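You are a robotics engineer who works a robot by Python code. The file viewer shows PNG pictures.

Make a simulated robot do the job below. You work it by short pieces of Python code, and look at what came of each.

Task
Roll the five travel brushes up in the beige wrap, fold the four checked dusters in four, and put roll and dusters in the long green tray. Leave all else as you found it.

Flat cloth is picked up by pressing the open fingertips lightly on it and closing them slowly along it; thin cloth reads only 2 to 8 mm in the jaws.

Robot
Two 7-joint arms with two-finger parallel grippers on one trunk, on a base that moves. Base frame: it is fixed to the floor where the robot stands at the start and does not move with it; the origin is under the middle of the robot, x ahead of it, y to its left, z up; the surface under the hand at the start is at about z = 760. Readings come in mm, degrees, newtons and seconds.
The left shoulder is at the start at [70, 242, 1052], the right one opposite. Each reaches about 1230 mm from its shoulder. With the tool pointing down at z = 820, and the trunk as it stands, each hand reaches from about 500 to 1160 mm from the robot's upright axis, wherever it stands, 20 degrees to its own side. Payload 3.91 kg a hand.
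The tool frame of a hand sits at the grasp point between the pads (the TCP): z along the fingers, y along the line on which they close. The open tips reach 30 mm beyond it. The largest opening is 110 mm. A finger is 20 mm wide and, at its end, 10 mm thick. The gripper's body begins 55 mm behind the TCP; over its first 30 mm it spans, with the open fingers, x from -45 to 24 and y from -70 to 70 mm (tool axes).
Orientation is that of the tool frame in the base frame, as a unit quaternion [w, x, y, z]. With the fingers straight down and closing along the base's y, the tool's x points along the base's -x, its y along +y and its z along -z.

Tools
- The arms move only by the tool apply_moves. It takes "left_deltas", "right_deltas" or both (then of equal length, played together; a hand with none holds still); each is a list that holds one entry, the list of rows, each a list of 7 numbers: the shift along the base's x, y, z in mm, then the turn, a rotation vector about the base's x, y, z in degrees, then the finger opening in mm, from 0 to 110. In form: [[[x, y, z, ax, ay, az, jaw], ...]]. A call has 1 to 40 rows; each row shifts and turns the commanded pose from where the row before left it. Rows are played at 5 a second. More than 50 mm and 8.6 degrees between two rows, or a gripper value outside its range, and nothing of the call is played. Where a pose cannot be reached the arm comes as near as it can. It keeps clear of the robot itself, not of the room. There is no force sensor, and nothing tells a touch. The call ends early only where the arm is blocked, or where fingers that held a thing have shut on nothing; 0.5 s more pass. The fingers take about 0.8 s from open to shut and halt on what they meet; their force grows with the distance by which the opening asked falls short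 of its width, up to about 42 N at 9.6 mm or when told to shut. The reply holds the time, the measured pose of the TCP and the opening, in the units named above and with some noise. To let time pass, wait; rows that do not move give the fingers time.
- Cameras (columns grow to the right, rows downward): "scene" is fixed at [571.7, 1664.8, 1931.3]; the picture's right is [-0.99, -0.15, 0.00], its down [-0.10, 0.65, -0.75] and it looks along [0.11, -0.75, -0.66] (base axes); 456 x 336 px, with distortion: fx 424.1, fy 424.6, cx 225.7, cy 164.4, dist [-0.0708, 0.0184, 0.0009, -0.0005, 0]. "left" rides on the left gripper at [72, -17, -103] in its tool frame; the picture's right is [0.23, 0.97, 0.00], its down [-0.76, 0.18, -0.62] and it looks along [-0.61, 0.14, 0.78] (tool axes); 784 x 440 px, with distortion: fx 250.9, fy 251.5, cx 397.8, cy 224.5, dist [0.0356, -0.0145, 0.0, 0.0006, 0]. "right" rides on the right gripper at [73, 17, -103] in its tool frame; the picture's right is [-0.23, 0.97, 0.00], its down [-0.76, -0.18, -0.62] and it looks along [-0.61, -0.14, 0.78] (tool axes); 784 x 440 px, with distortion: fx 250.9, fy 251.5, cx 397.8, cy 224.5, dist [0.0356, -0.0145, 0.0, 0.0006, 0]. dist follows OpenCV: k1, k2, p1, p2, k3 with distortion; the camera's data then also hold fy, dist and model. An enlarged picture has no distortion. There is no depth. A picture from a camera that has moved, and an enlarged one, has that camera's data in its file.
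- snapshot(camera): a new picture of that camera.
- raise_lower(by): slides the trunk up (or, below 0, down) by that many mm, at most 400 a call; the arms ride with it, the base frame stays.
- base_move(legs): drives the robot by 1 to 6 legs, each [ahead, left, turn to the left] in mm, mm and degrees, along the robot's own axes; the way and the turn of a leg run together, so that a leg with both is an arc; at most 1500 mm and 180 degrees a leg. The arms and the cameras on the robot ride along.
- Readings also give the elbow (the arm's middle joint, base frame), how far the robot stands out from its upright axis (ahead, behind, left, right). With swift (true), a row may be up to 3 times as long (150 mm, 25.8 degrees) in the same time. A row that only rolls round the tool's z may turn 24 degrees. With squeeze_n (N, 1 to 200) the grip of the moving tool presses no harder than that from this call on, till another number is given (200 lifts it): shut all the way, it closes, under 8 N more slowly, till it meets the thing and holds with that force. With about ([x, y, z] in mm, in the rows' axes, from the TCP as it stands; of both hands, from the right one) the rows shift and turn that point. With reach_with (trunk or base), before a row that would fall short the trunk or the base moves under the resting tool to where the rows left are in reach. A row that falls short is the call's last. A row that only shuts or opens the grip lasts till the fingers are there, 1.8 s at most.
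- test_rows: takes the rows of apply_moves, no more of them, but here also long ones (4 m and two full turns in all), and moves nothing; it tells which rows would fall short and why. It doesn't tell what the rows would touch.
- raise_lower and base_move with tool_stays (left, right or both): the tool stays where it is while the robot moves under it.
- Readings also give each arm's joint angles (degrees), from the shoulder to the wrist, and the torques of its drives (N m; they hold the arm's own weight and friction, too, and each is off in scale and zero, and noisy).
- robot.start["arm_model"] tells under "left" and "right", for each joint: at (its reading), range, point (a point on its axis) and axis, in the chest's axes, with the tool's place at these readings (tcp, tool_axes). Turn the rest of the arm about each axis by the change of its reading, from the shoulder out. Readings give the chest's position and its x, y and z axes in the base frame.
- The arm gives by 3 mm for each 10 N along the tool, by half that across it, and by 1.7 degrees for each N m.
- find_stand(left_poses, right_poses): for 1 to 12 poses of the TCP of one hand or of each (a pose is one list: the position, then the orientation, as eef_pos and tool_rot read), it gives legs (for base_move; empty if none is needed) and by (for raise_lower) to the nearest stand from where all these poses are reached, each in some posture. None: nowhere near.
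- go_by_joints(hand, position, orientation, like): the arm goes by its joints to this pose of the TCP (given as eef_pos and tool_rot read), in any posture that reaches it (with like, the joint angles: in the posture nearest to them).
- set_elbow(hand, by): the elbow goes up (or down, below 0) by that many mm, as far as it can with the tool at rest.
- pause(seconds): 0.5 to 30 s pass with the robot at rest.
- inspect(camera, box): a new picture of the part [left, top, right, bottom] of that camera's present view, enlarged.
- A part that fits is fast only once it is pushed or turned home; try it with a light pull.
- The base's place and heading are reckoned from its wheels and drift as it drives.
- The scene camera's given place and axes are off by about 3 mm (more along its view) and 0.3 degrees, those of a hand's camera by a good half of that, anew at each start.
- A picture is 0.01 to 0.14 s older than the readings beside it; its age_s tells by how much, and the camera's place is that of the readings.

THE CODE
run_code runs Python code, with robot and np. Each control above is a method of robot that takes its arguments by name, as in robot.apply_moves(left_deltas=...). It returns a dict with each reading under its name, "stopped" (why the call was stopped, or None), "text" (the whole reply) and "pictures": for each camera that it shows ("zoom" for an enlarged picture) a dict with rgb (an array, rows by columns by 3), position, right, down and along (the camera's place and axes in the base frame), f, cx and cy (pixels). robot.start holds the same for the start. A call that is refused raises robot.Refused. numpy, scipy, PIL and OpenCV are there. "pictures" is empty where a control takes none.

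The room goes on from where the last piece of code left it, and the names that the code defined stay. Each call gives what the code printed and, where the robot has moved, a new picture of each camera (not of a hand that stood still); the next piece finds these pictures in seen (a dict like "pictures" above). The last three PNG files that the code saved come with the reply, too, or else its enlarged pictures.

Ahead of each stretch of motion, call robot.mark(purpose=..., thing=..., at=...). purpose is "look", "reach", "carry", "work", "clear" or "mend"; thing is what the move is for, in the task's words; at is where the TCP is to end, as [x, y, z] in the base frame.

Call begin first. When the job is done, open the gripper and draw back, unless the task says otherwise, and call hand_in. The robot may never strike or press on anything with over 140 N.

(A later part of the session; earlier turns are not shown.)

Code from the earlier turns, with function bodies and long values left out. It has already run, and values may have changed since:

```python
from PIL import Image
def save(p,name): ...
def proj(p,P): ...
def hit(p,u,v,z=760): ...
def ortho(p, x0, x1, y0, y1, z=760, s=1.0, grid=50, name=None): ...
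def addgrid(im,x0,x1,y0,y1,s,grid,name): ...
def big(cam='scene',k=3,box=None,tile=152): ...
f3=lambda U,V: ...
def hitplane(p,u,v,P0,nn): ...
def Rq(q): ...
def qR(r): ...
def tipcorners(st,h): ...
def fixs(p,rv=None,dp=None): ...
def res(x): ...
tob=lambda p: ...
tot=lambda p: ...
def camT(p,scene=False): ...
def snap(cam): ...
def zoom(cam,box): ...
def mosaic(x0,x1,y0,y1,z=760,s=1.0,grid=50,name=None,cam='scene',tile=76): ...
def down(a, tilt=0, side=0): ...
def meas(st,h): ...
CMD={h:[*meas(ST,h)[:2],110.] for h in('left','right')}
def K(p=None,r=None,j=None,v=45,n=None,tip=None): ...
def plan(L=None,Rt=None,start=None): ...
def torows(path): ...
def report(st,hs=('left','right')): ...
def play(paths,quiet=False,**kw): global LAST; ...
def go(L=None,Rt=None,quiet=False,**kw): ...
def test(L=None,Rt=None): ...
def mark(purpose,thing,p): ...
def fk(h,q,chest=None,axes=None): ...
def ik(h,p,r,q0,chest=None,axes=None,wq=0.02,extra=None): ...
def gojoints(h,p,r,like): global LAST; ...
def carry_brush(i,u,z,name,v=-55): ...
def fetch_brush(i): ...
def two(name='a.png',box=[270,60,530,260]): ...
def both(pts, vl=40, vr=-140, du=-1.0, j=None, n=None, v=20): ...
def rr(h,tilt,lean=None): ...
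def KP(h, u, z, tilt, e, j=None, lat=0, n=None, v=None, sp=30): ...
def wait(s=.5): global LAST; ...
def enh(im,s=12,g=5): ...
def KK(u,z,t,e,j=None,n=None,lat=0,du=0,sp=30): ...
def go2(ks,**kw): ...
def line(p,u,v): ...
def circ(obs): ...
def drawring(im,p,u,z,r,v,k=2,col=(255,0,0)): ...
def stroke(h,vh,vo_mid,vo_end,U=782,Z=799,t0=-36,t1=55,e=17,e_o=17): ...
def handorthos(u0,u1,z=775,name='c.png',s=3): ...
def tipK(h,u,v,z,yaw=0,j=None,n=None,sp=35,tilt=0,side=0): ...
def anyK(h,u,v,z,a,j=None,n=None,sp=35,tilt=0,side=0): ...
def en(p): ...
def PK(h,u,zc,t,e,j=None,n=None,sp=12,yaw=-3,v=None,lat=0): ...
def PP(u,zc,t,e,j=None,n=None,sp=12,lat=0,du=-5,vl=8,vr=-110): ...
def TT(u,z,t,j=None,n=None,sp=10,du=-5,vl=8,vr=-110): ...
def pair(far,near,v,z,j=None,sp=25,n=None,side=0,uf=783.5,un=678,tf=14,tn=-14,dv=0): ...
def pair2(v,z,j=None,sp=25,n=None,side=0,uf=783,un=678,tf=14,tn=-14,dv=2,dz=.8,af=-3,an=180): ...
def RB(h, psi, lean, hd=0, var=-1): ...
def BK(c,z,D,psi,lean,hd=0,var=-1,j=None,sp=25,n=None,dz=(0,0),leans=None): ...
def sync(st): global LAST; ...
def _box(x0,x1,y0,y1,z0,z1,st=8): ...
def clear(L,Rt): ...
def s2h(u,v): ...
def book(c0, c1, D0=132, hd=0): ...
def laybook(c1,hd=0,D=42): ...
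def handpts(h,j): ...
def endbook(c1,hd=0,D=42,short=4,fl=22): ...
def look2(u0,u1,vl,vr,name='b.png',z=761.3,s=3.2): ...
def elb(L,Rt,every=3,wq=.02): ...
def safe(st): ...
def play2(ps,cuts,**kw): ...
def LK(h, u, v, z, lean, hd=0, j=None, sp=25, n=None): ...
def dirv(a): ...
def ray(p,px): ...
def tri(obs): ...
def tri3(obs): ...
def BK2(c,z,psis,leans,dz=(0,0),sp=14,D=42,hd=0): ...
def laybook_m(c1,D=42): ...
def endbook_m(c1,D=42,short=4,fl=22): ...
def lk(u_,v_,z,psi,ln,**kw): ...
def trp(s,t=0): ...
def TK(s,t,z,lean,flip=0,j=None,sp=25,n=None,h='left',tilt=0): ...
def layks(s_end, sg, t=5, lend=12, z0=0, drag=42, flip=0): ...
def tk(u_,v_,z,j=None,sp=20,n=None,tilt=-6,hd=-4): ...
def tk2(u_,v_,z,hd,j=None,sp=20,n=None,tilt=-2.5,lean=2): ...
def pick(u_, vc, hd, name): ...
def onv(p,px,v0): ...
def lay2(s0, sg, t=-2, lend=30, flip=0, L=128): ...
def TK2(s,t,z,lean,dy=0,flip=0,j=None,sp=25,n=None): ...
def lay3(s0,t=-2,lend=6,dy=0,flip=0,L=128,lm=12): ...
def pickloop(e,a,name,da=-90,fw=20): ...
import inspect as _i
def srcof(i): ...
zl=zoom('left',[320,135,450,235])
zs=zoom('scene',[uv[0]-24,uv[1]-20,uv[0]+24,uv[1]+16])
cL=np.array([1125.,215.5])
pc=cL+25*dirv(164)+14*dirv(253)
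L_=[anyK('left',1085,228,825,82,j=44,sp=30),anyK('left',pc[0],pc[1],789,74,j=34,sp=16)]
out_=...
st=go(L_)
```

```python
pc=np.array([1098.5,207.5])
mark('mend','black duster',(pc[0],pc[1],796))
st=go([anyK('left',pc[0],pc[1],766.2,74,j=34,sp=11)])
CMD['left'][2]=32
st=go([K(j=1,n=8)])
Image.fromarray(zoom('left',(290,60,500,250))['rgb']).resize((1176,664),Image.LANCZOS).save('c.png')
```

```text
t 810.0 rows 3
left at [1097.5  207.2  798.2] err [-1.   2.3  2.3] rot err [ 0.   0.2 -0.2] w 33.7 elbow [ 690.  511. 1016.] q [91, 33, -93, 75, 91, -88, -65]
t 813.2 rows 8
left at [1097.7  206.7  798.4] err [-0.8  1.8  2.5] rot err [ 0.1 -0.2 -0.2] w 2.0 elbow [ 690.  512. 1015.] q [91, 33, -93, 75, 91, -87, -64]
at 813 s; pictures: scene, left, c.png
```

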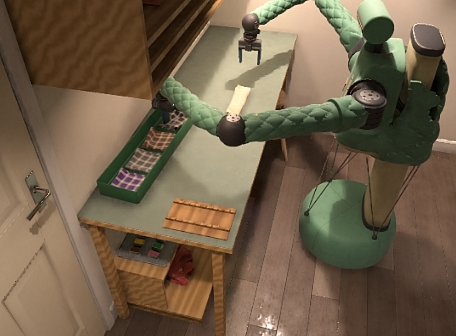

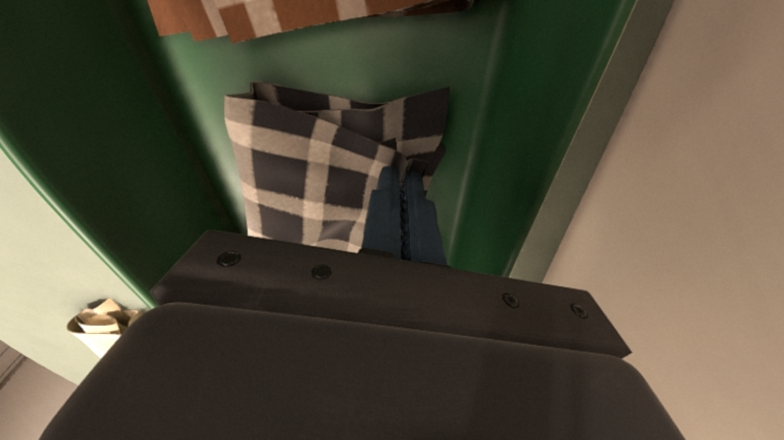

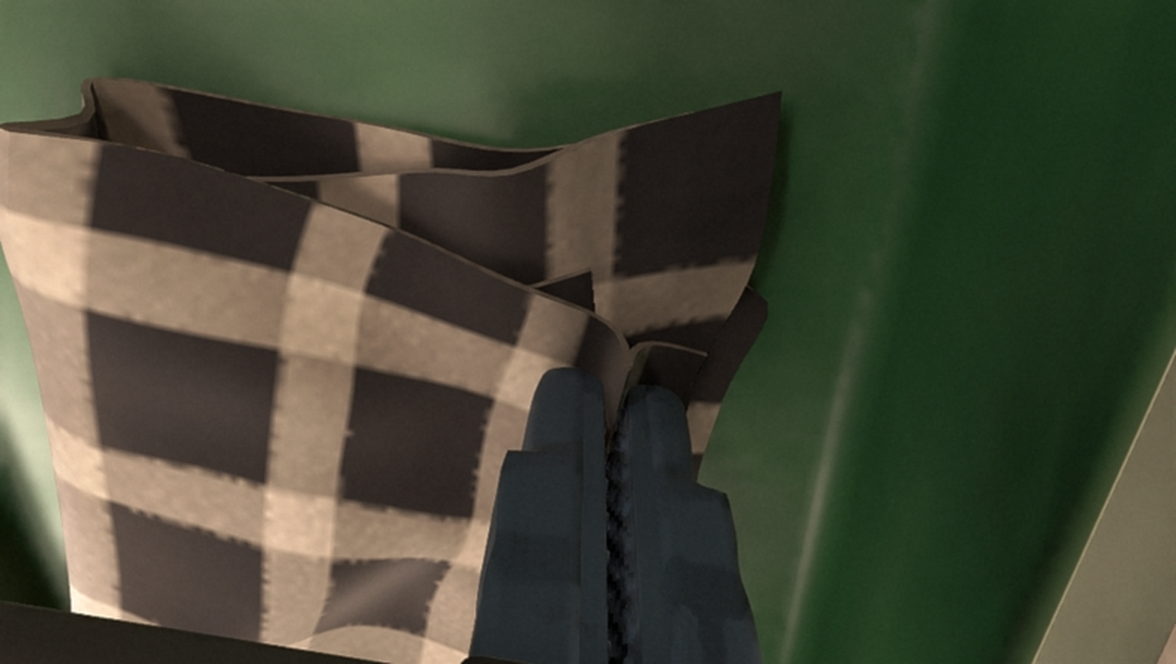

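```python
mark('mend','black duster',(1050,192,950))
st=go([anyK('left',1094,205,795,74,sp=14),anyK('left',1075,197,850,76,tilt=-2,sp=20),anyK('left',1052,190,915,80,tilt=-8,sp=24)]); safe(st)
Image.fromarray(zoom('left',(230,60,560,290))['rgb']).resize((1176,664),Image.LANCZOS).save('c.png')
zs=zoom('scene',(135,70,215,150)); Image.fromarray(zs['rgb']).resize((912,668),Image.LANCZOS).save('e.png')
```

```text
t 815.3 rows 8
left at [1046.7  189.2  944.6] err [-1.1  1.8  0.2] rot err [ 0.  -0.1 -0.4] w 2.0 elbow [ 661.  547. 1086.] q [100, 37, -91, 88, 91, -90, -51]
at 816 s; pictures: scene, left, c.png, e.png
```

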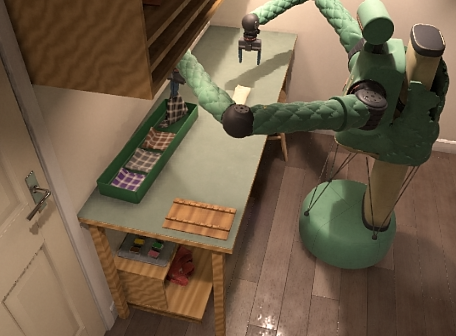

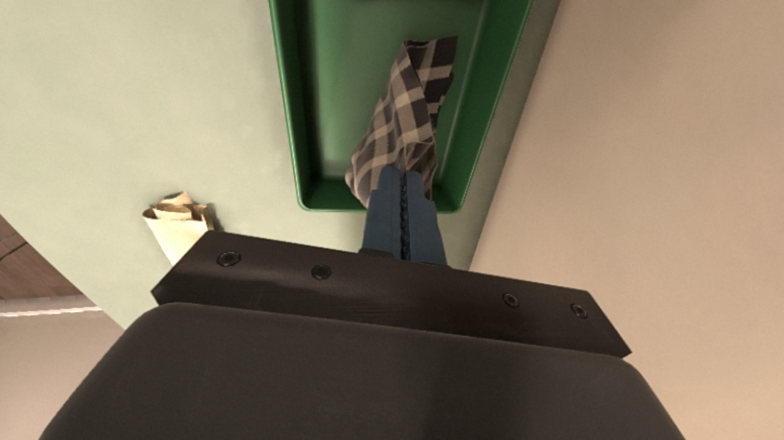

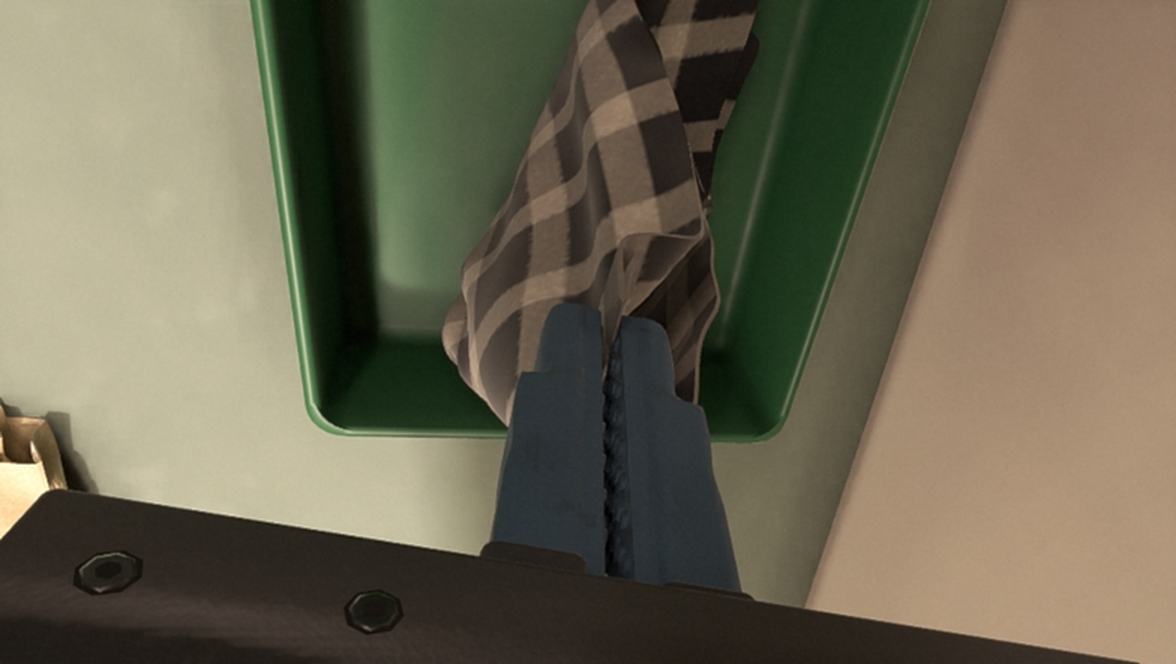

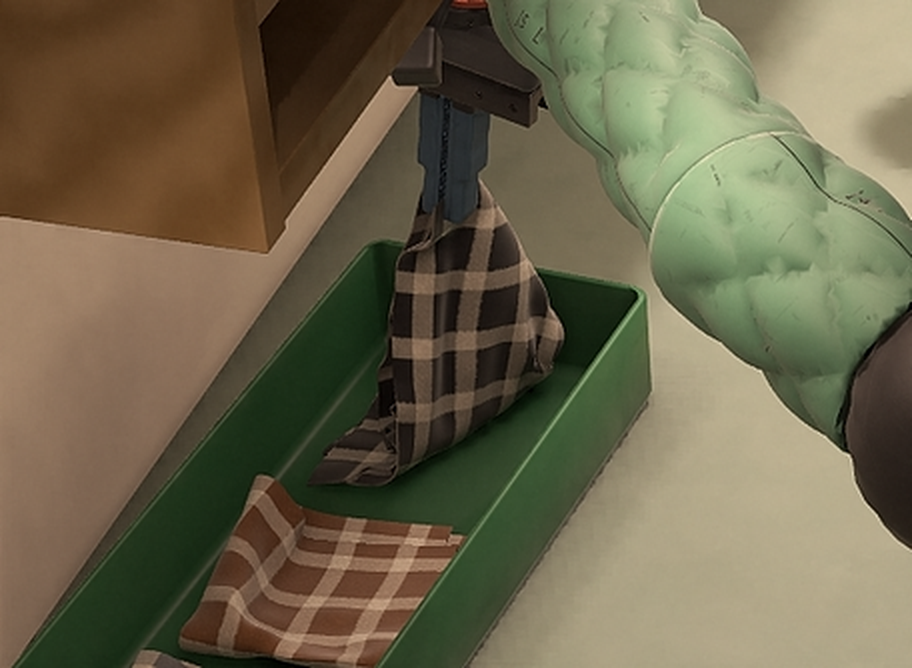

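```python
L_=[anyK('left',1020,190,975,82,tilt=-20,sp=24),anyK('left',950,215,1025,85,tilt=-36,sp=28),anyK('left',850,280,1070,90,tilt=-43,sp=30),anyK('left',775,330,1085,90,tilt=-43,sp=25)]
R_=[K(),anyK('right',790,-190,890,-90,j=70,sp=35,side=-8),anyK('right',780,-60,900,-90,j=60,sp=35,side=-25),anyK('right',775,60,900,-90,j=56,sp=35,side=-40)]
test(L_,R_); clear(L_,R_); elb(L_,R_,every=3)
```

```text
15 every row is in reach
gap [369, 362, 356, 352, 352, 344, 333, 328, 325, 320, 312, 303, 293, 282, 272, 268]
low [875, 875, 875, 875, 877, 882, 887, 890, 892, 894, 895, 896, 896, 895, 894, 894]
left 0 [1048.  187.  944.] elbow [ 666.  537. 1083.] wrist [1021.  187. 1133.] [99, 37, -91, 86, 91, -90, -51] 0.0
left 3 [1011.  187. 1002.] elbow [ 636.  572. 1106.] wrist [ 947.  187. 1181.] [103, 42, -89, 97, 85, -86, -43] 0.0
left 6 [ 946.  207. 1042.] elbow [ 583.  626. 1113.] wrist [ 842.  207. 1201.] [106, 49, -88, 111, 75, -83, -34] 0.0
left 9 [ 877.  245. 1075.] elbow [ 523.  675. 1113.] wrist [ 756.  245. 1221.] [108, 57, -86, 121, 73, -84, -28] 0.0
left 12 [ 811.  290. 1096.] elbow [ 455.  717. 1104.] wrist [ 681.  290. 1235.] [110, 66, -83, 129, 74, -84, -27] 0.0
left 15 [ 755.  327. 1107.] elbow [ 395.  744. 1091.] wrist [ 625.  327. 1246.] [113, 73, -81, 134, 78, -86, -29] 0.0
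right 0 [ 801. -261.  905.] elbow [ 525. -676. 1150.] wrist [ 801. -261. 1095.] [119, 56, -114, 120, 104, -83, -29] 0.0
right 3 [ 801. -261.  905.] elbow [ 525. -676. 1150.] wrist [ 801. -261. 1095.] [119, 56, -114, 120, 104, -83, -29] 0.0
right 6 [ 792. -210.  918.] elbow [ 542. -662. 1154.] wrist [ 793. -232. 1107.] [118, 54, -112, 121, 108, -78, -27] 0.0
right 9 [ 785. -135.  925.] elbow [ 570. -640. 1151.] wrist [ 785. -190. 1107.] [115, 51, -108, 122, 111, -68, -23] 0.0
right 12 [779. -47. 927.] elbow [ 609. -606. 1141.] wrist [ 779. -137. 1094.] [111, 46, -104, 122, 112, -57, -19] 0.0
right 15 [776.  39. 923.] elbow [ 650. -564. 1121.] wrist [ 776.  -83. 1069.] [107, 40, -102, 121, 110, -44, -15] 0.0
at 818 s; pictures: scene
```

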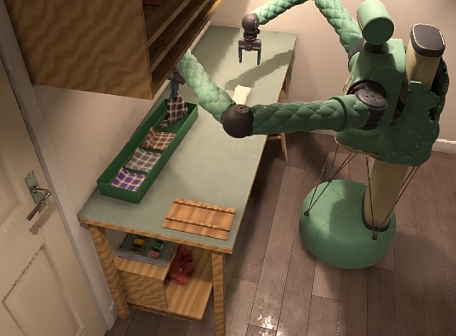

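```python
mark('mend','black duster',(755,327,1107))
st=play2(plan(L_,R_),[7])
sc=snap('scene'); uv=proj(sc,np.array([[775,330,950.]]))[0]
zs=zoom('scene',(uv[0]-55,uv[1]-45,uv[0]+55,uv[1]+45)); Image.fromarray(zs['rgb']).resize((1140,835),Image.LANCZOS).save('e.png')
Image.fromarray(zoom('left',(200,0,620,290))['rgb']).resize((1176,664),Image.LANCZOS).save('c.png')
```

```text
t 820.3 rows 7
left at [ 922.5  219.6 1053.7] err [-0.8  3.1  0.3] rot err [ 0.2 -0.2 -0.2] w 2.0 elbow [ 560.  650. 1116.] q [107, 52, -87, 116, 73, -84, -31]
right at [ 789.5 -185.9  921.8] err [-0.2  0.5  0.9] rot err [-0.2  0.2 -0.3] w 69.4 elbow [ 542. -655. 1159.] q [118, 54, -110, 122, 109, -75, -25]
t 823.2 rows 8
left at [ 753.8  328.9 1107.6] err [-0.7  1.5  1. ] rot err [ 0.2 -0.1 -0.2] w 2.4 elbow [ 395.  749. 1093.] q [114, 72, -81, 135, 79, -87, -28]
right at [775.9  39.4 923.1] err [ 0.2 -0.  -0.1] rot err [-0.1  0.2 -0. ] w 56.1 elbow [ 642. -566. 1128.] q [107, 41, -102, 122, 110, -44, -15]
at 824 s; pictures: scene, right, left, e.png, c.png
```

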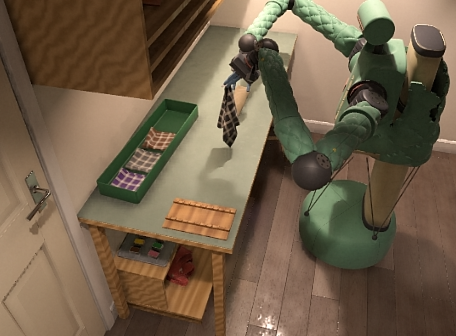

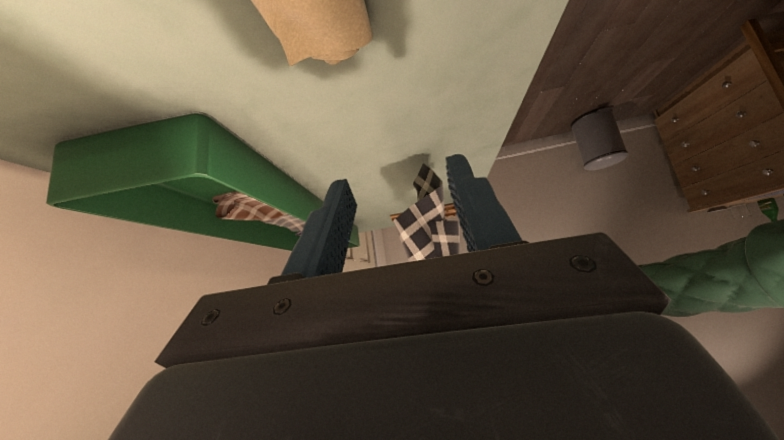

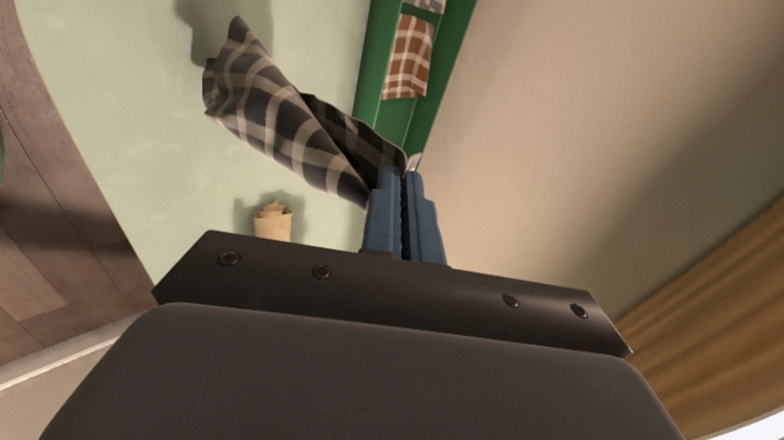

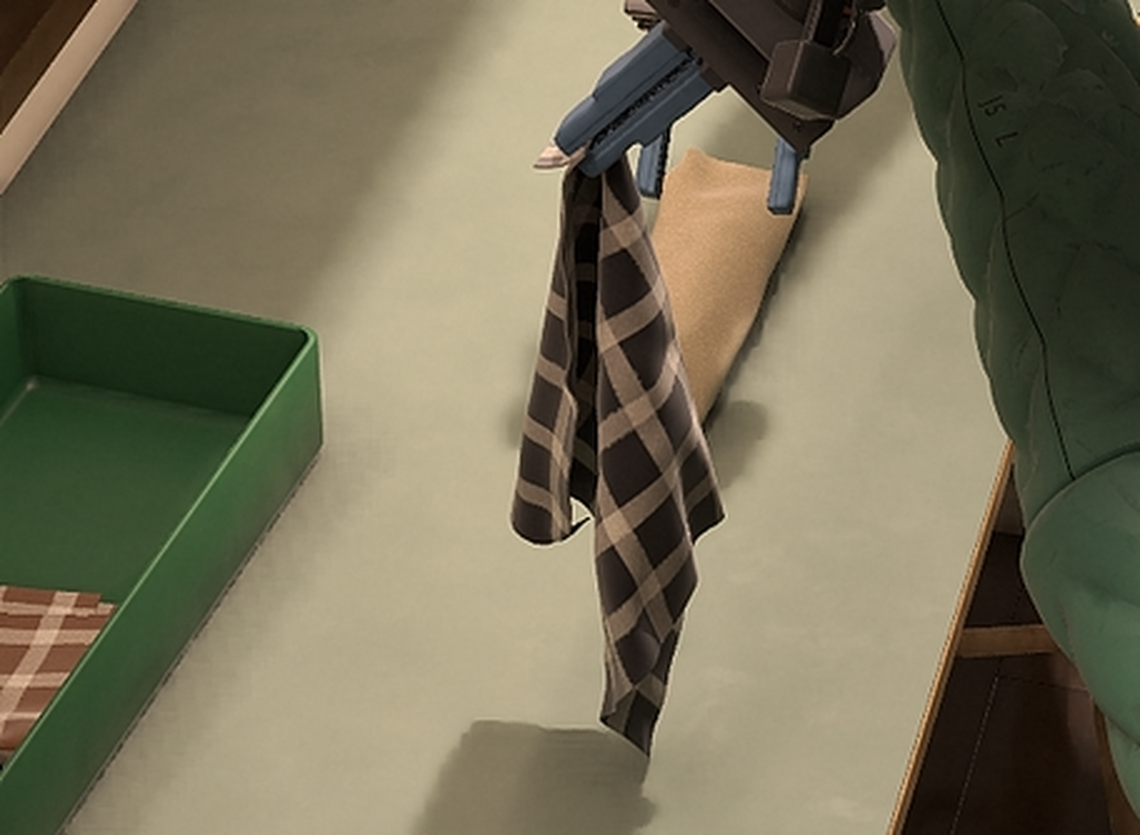

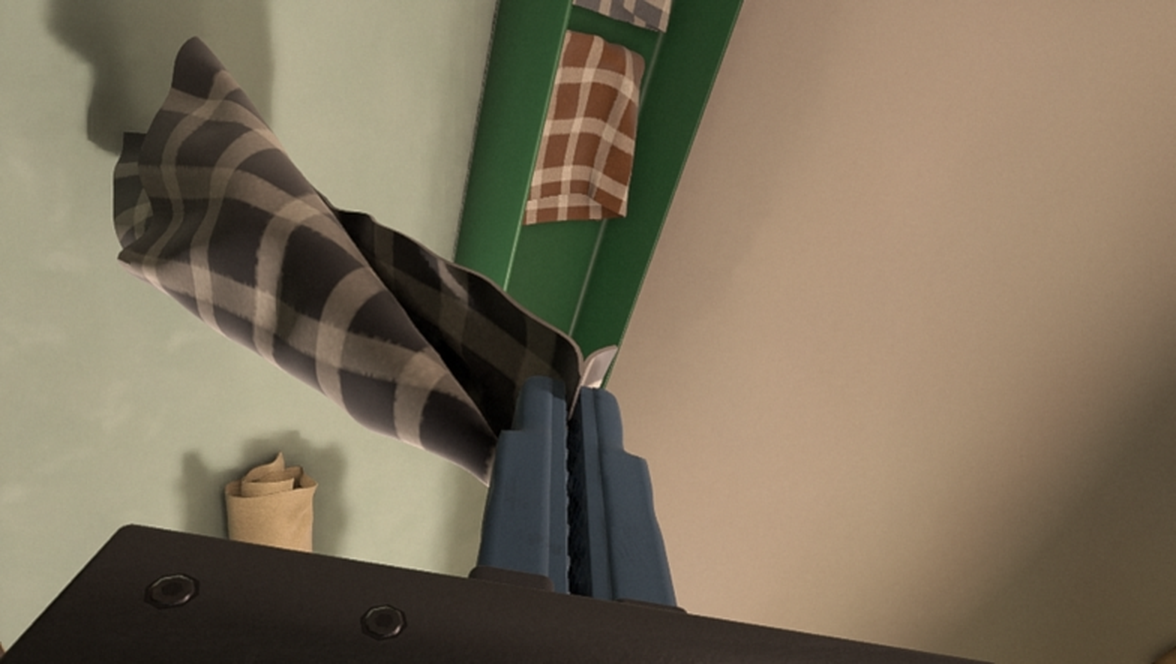

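```python
def gam(im,g=.65): return np.clip((im/255.)**g*255,0,255).astype(np.uint8)
zr=zoom('right',(365,150,495,270)); Image.fromarray(gam(zr['rgb'])).resize((1568,886),Image.LANCZOS).save('c.png')
zs=zoom('scene',(208,102,250,152)); Image.fromarray(gam(zs['rgb'])).resize((1368,1002),Image.LANCZOS).save('e.png')
zl=zoom('left',(185,5,420,215)); Image.fromarray(gam(zl['rgb'])).resize((1568,886),Image.LANCZOS).save('d.png')
print(zr['position'],zl['position'])
```

```text
[759.48110919 -82.99484789 956.6       ] [ 671.46973567  401.77397138 1171.5       ]
at 827 s; pictures: c.png, e.png, d.png
```

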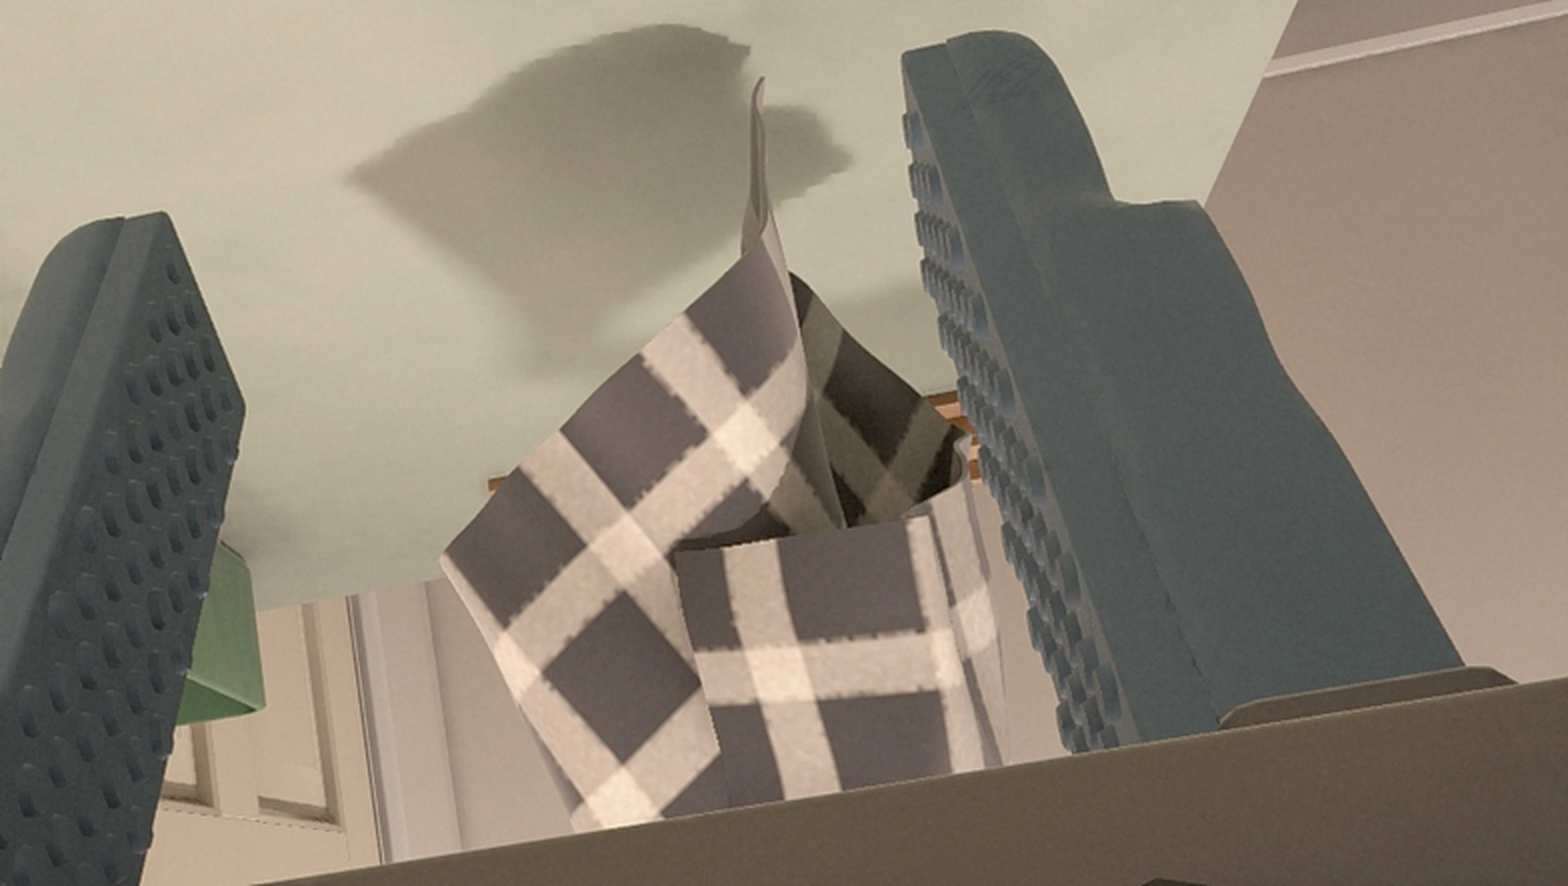

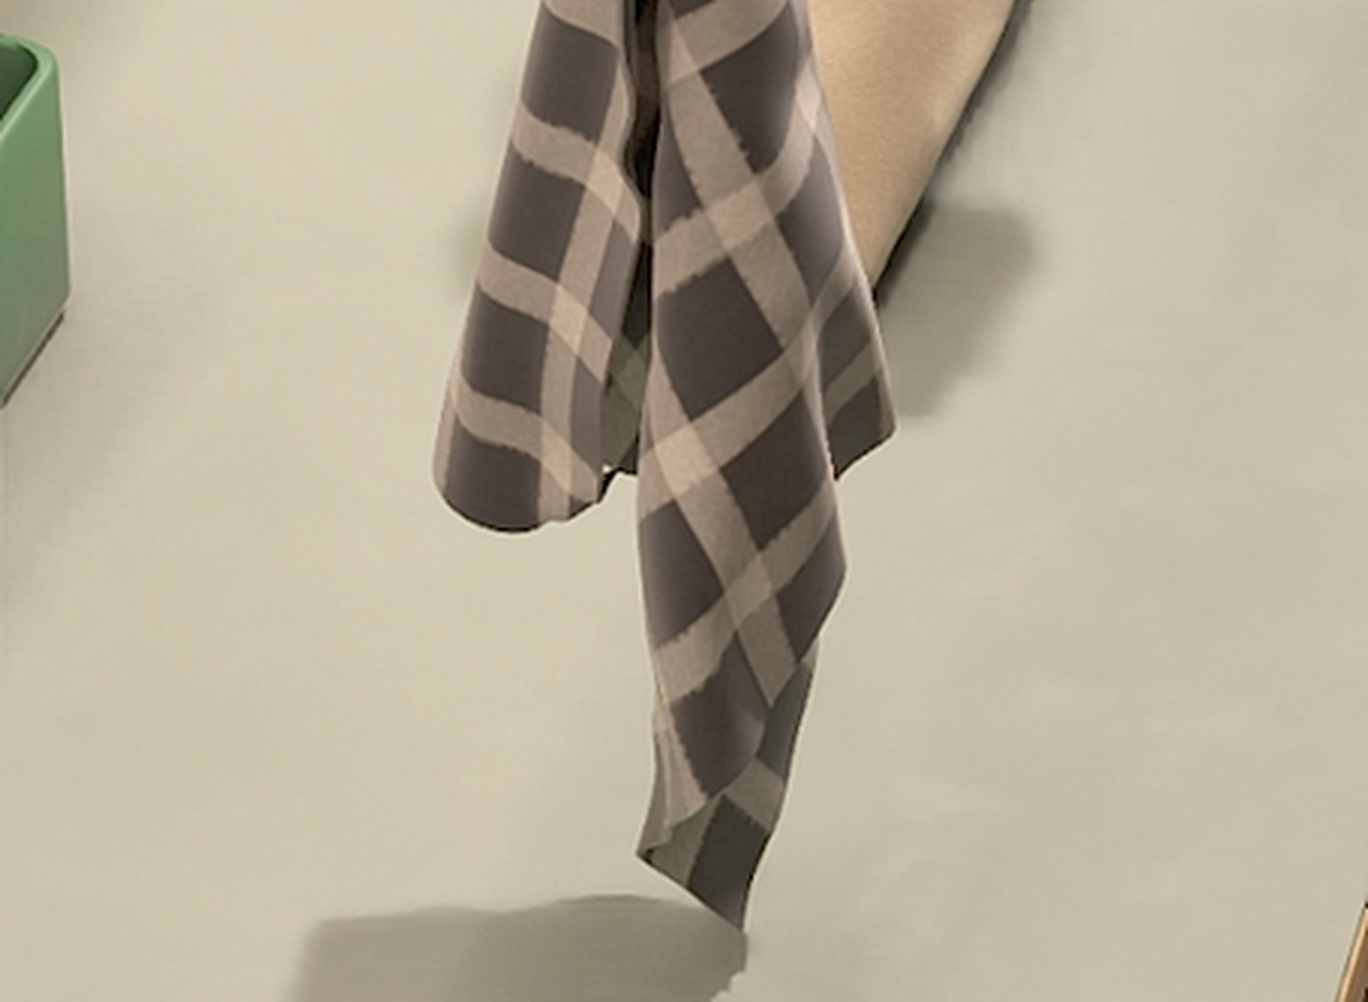

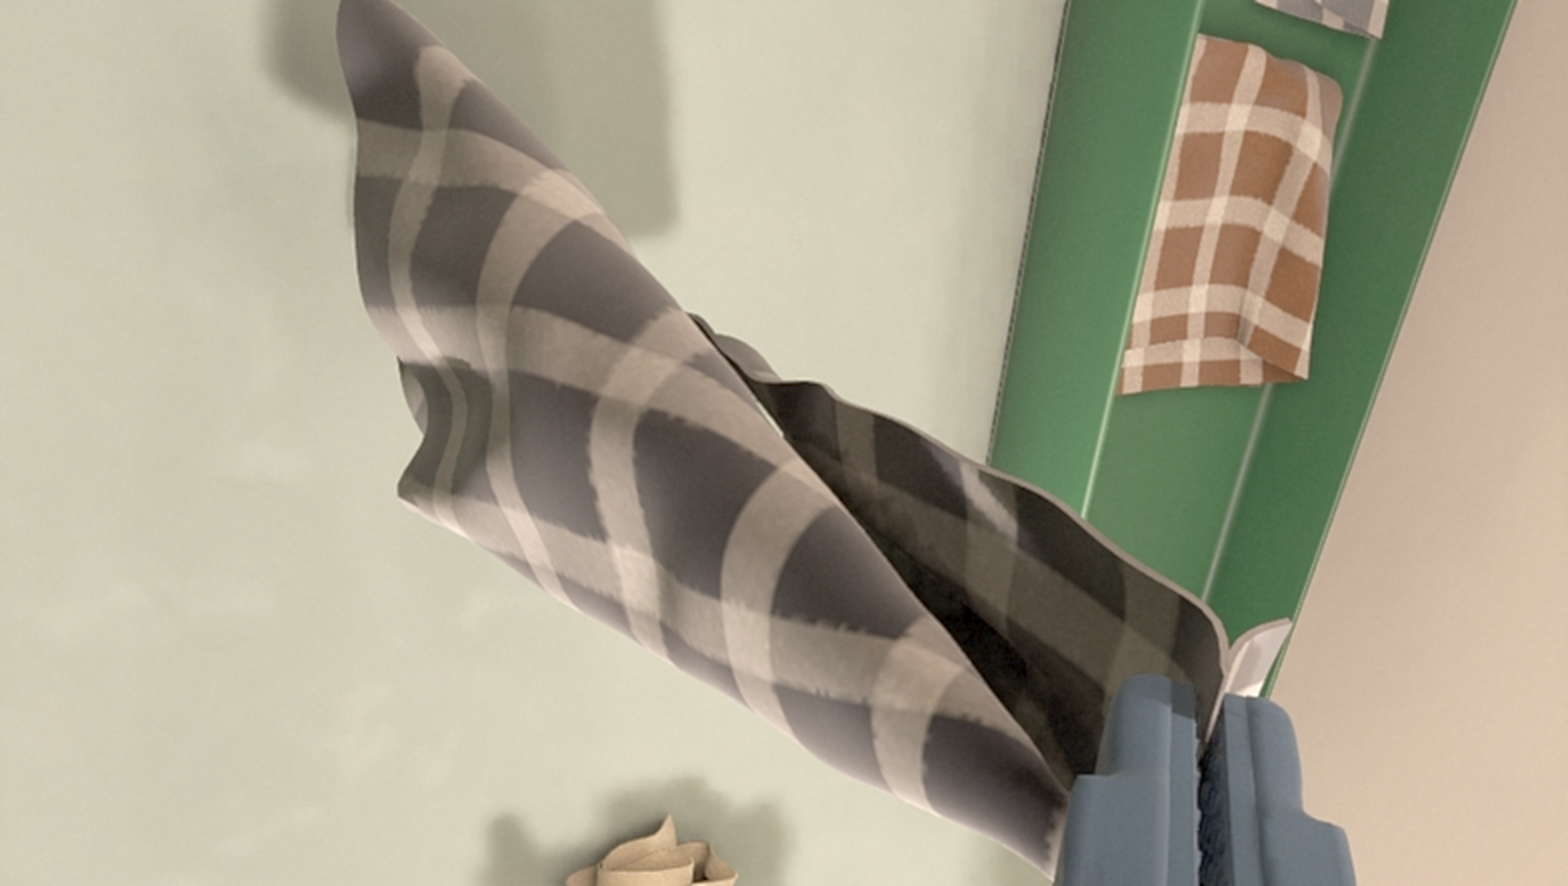

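```python
zr2=zoom('right',(365,150,495,270)); zs2=zoom('scene',(208,102,250,152))
print(np.abs(zr2['rgb'].astype(int)-zr['rgb']).mean())
Image.fromarray(gam(zr2['rgb'])).resize((1568,886),Image.LANCZOS).save('c.png')
tipL=np.array([775,330,1085.])
for nm,px in [('corner',(677,550)),('stripe1',(750,543)),('fold',(920,516)),('farfold',(965,440)),('edge_up',(718,748)),('lob',(443,555)),('bottom',(762,78))]:
    d=ray(zr,px[0]/2,px[1]/2); d=d/np.linalg.norm(d); o=zr['position']
    print(nm)
    for v0 in (260,280,300,320,340):
        P=o+d*(v0-o[1])/d[1]; print('   ',P.round(),round(np.linalg.norm(P-tipL)),(proj(zs,P)*3).round(),(proj(zl,P)*2).round())
Image.fromarray(gam(zs2['rgb'])).resize((1368,1002),Image.LANCZOS).save('e.png')
```

```text
12.43006192318914
corner
    [785. 260. 886.] 211 [652. 308.] [668. 594.]
    [787. 280. 882.] 210 [622. 375.] [662. 515.]
    [788. 300. 878.] 210 [591. 443.] [655. 431.]
    [790. 320. 873.] 212 [561. 512.] [648. 340.]
    [791. 340. 869.] 217 [529. 582.] [641. 243.]
stripe1
    [772. 260. 887.] 210 [714. 312.] [618. 602.]
    [772. 280. 883.] 208 [688. 380.] [606. 520.]
    [773. 300. 879.] 208 [661. 448.] [594. 433.]
    [774. 320. 875.] 210 [635. 518.] [581. 339.]
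    [774. 340. 871.] 214 [607. 589.] [567. 237.]
fold
    [740. 260. 888.] 212 [857. 330.] [484. 617.]
    [739. 280. 884.] 210 [841. 399.] [458. 531.]
    [738. 300. 880.] 211 [824. 469.] [429. 436.]
    [737. 320. 876.] 213 [806. 540.] [398. 332.]
    [736. 340. 872.] 217 [789. 612.] [363. 218.]
farfold
    [729. 260. 875.] 226 [905. 385.] [416. 600.]
    [728. 280. 870.] 225 [892. 458.] [383. 511.]
    [726. 300. 866.] 227 [878. 531.] [346. 414.]
    [724. 320. 861.] 230 [864. 606.] [306. 308.]
    [722. 340. 856.] 235 [850. 681.] [262. 191.]
edge_up
    [784. 260. 924.] 176 [658. 161.] [728. 659.]
    [785. 280. 922.] 171 [628. 219.] [728. 580.]
    [787. 300. 920.] 168 [597. 279.] [727. 495.]
    [788. 320. 918.] 168 [566. 339.] [726. 402.]
    [790. 340. 916.] 170 [535. 401.] [725. 302.]
lob
    [830. 260. 878.] 225 [452. 307.] [808. 569.]
    [834. 280. 874.] 225 [410. 374.] [814. 496.]
    [838. 300. 869.] 227 [366. 441.] [820. 419.]
    [842. 320. 865.] 230 [323. 510.] [826. 339.]
    [846. 340. 860.] 236 [278. 579.] [833. 254.]
bottom
    [753. 260. 796.] 298 [793. 663.] [423. 474.]
    [753. 280. 787.] 303 [772. 751.] [396. 391.]
    [753. 300. 777.] 310 [752. 840.] [368. 303.]
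    [752. 320. 768.] 318 [731. 929.] [339. 210.]
    [752. 340. 759.] 327 [ 710. 1020.] [307. 112.]
at 829 s; pictures: c.png, e.png
```

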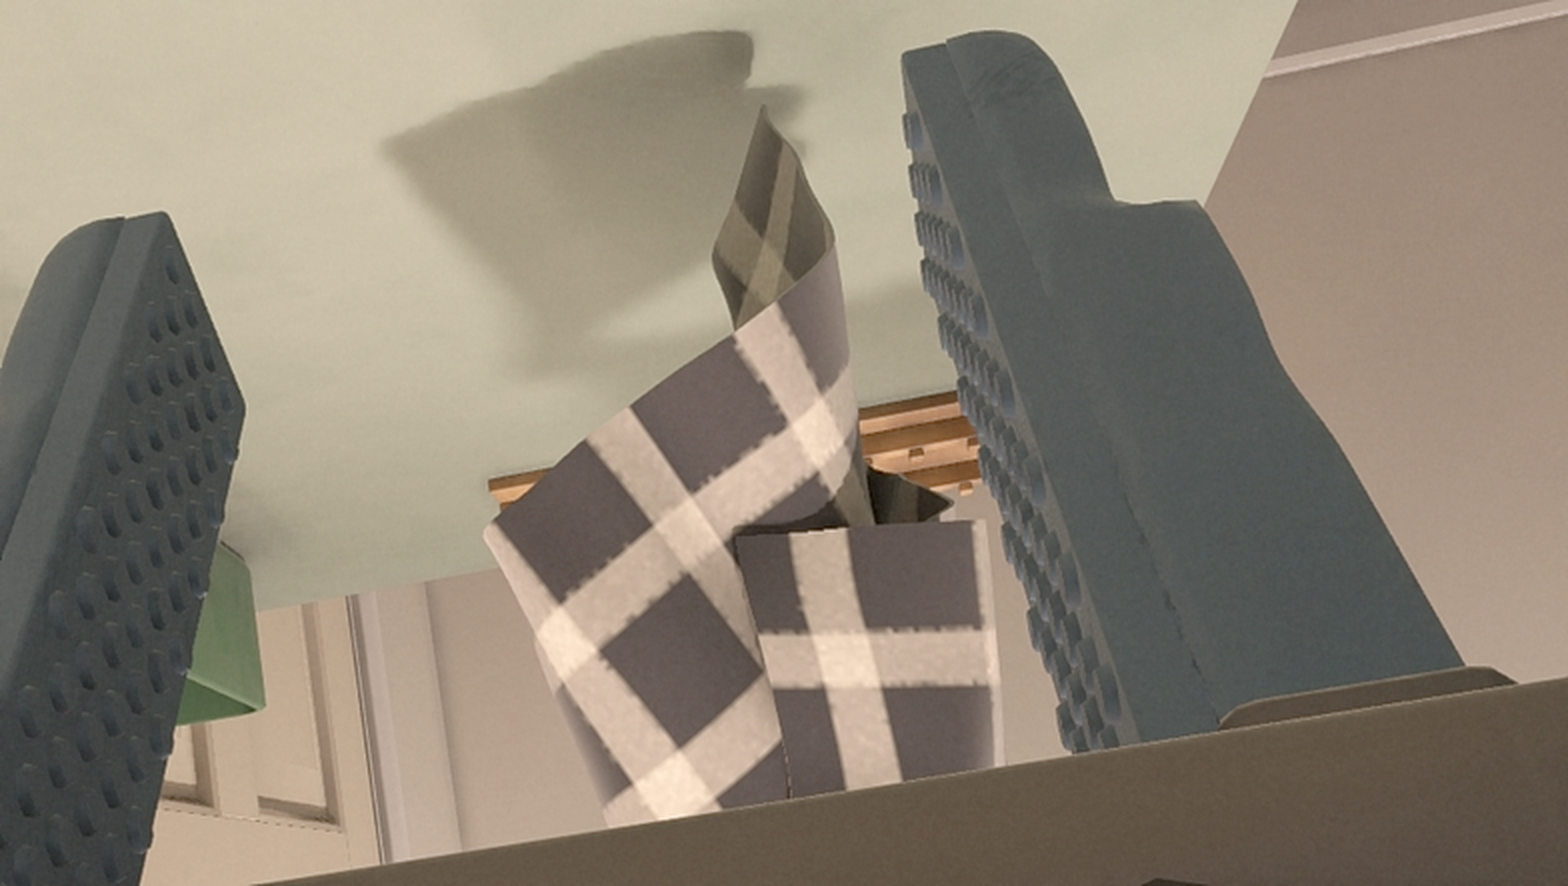

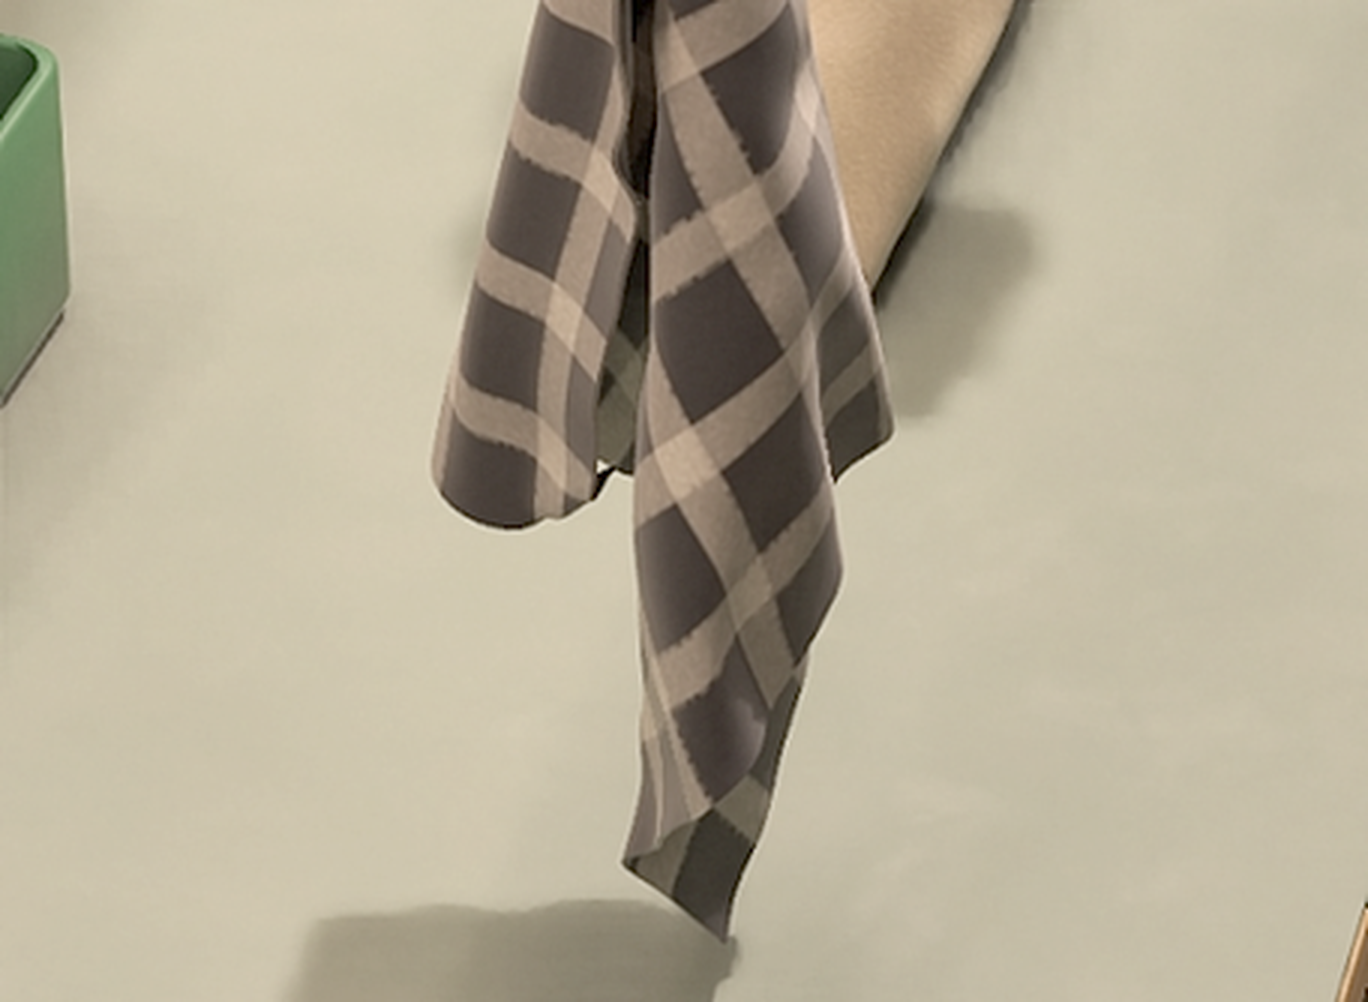

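```python
wait(8)
def three():
    global zr,zs,zl
    zr=zoom('right',(365,150,495,270)); zs=zoom('scene',(208,102,250,152)); zl=zoom('left',(185,5,420,215))
    Image.fromarray(gam(zr['rgb'])).resize((1568,886),Image.LANCZOS).save('c.png')
    Image.fromarray(gam(zs['rgb'])).resize((1368,1002),Image.LANCZOS).save('e.png')
    Image.fromarray(gam(zl['rgb'])).resize((1568,886),Image.LANCZOS).save('d.png')
three()
```

```text
836.6
left at [ 753.8  329.2 1107.5] err [-0.8  1.8  0.9] rot err [ 0.2 -0.1 -0.2] w 2.4 elbow [ 395.  749. 1093.] q [114, 72, -81, 135, 79, -87, -28]
right at [775.8  39.6 923.1] err [ 0.1  0.2 -0.1] rot err [-0.1  0.2 -0. ] w 56.1 elbow [ 642. -566. 1128.] q [107, 41, -102, 122, 110, -44, -15]
at 837 s; pictures: scene, c.png, e.png, d.png
```

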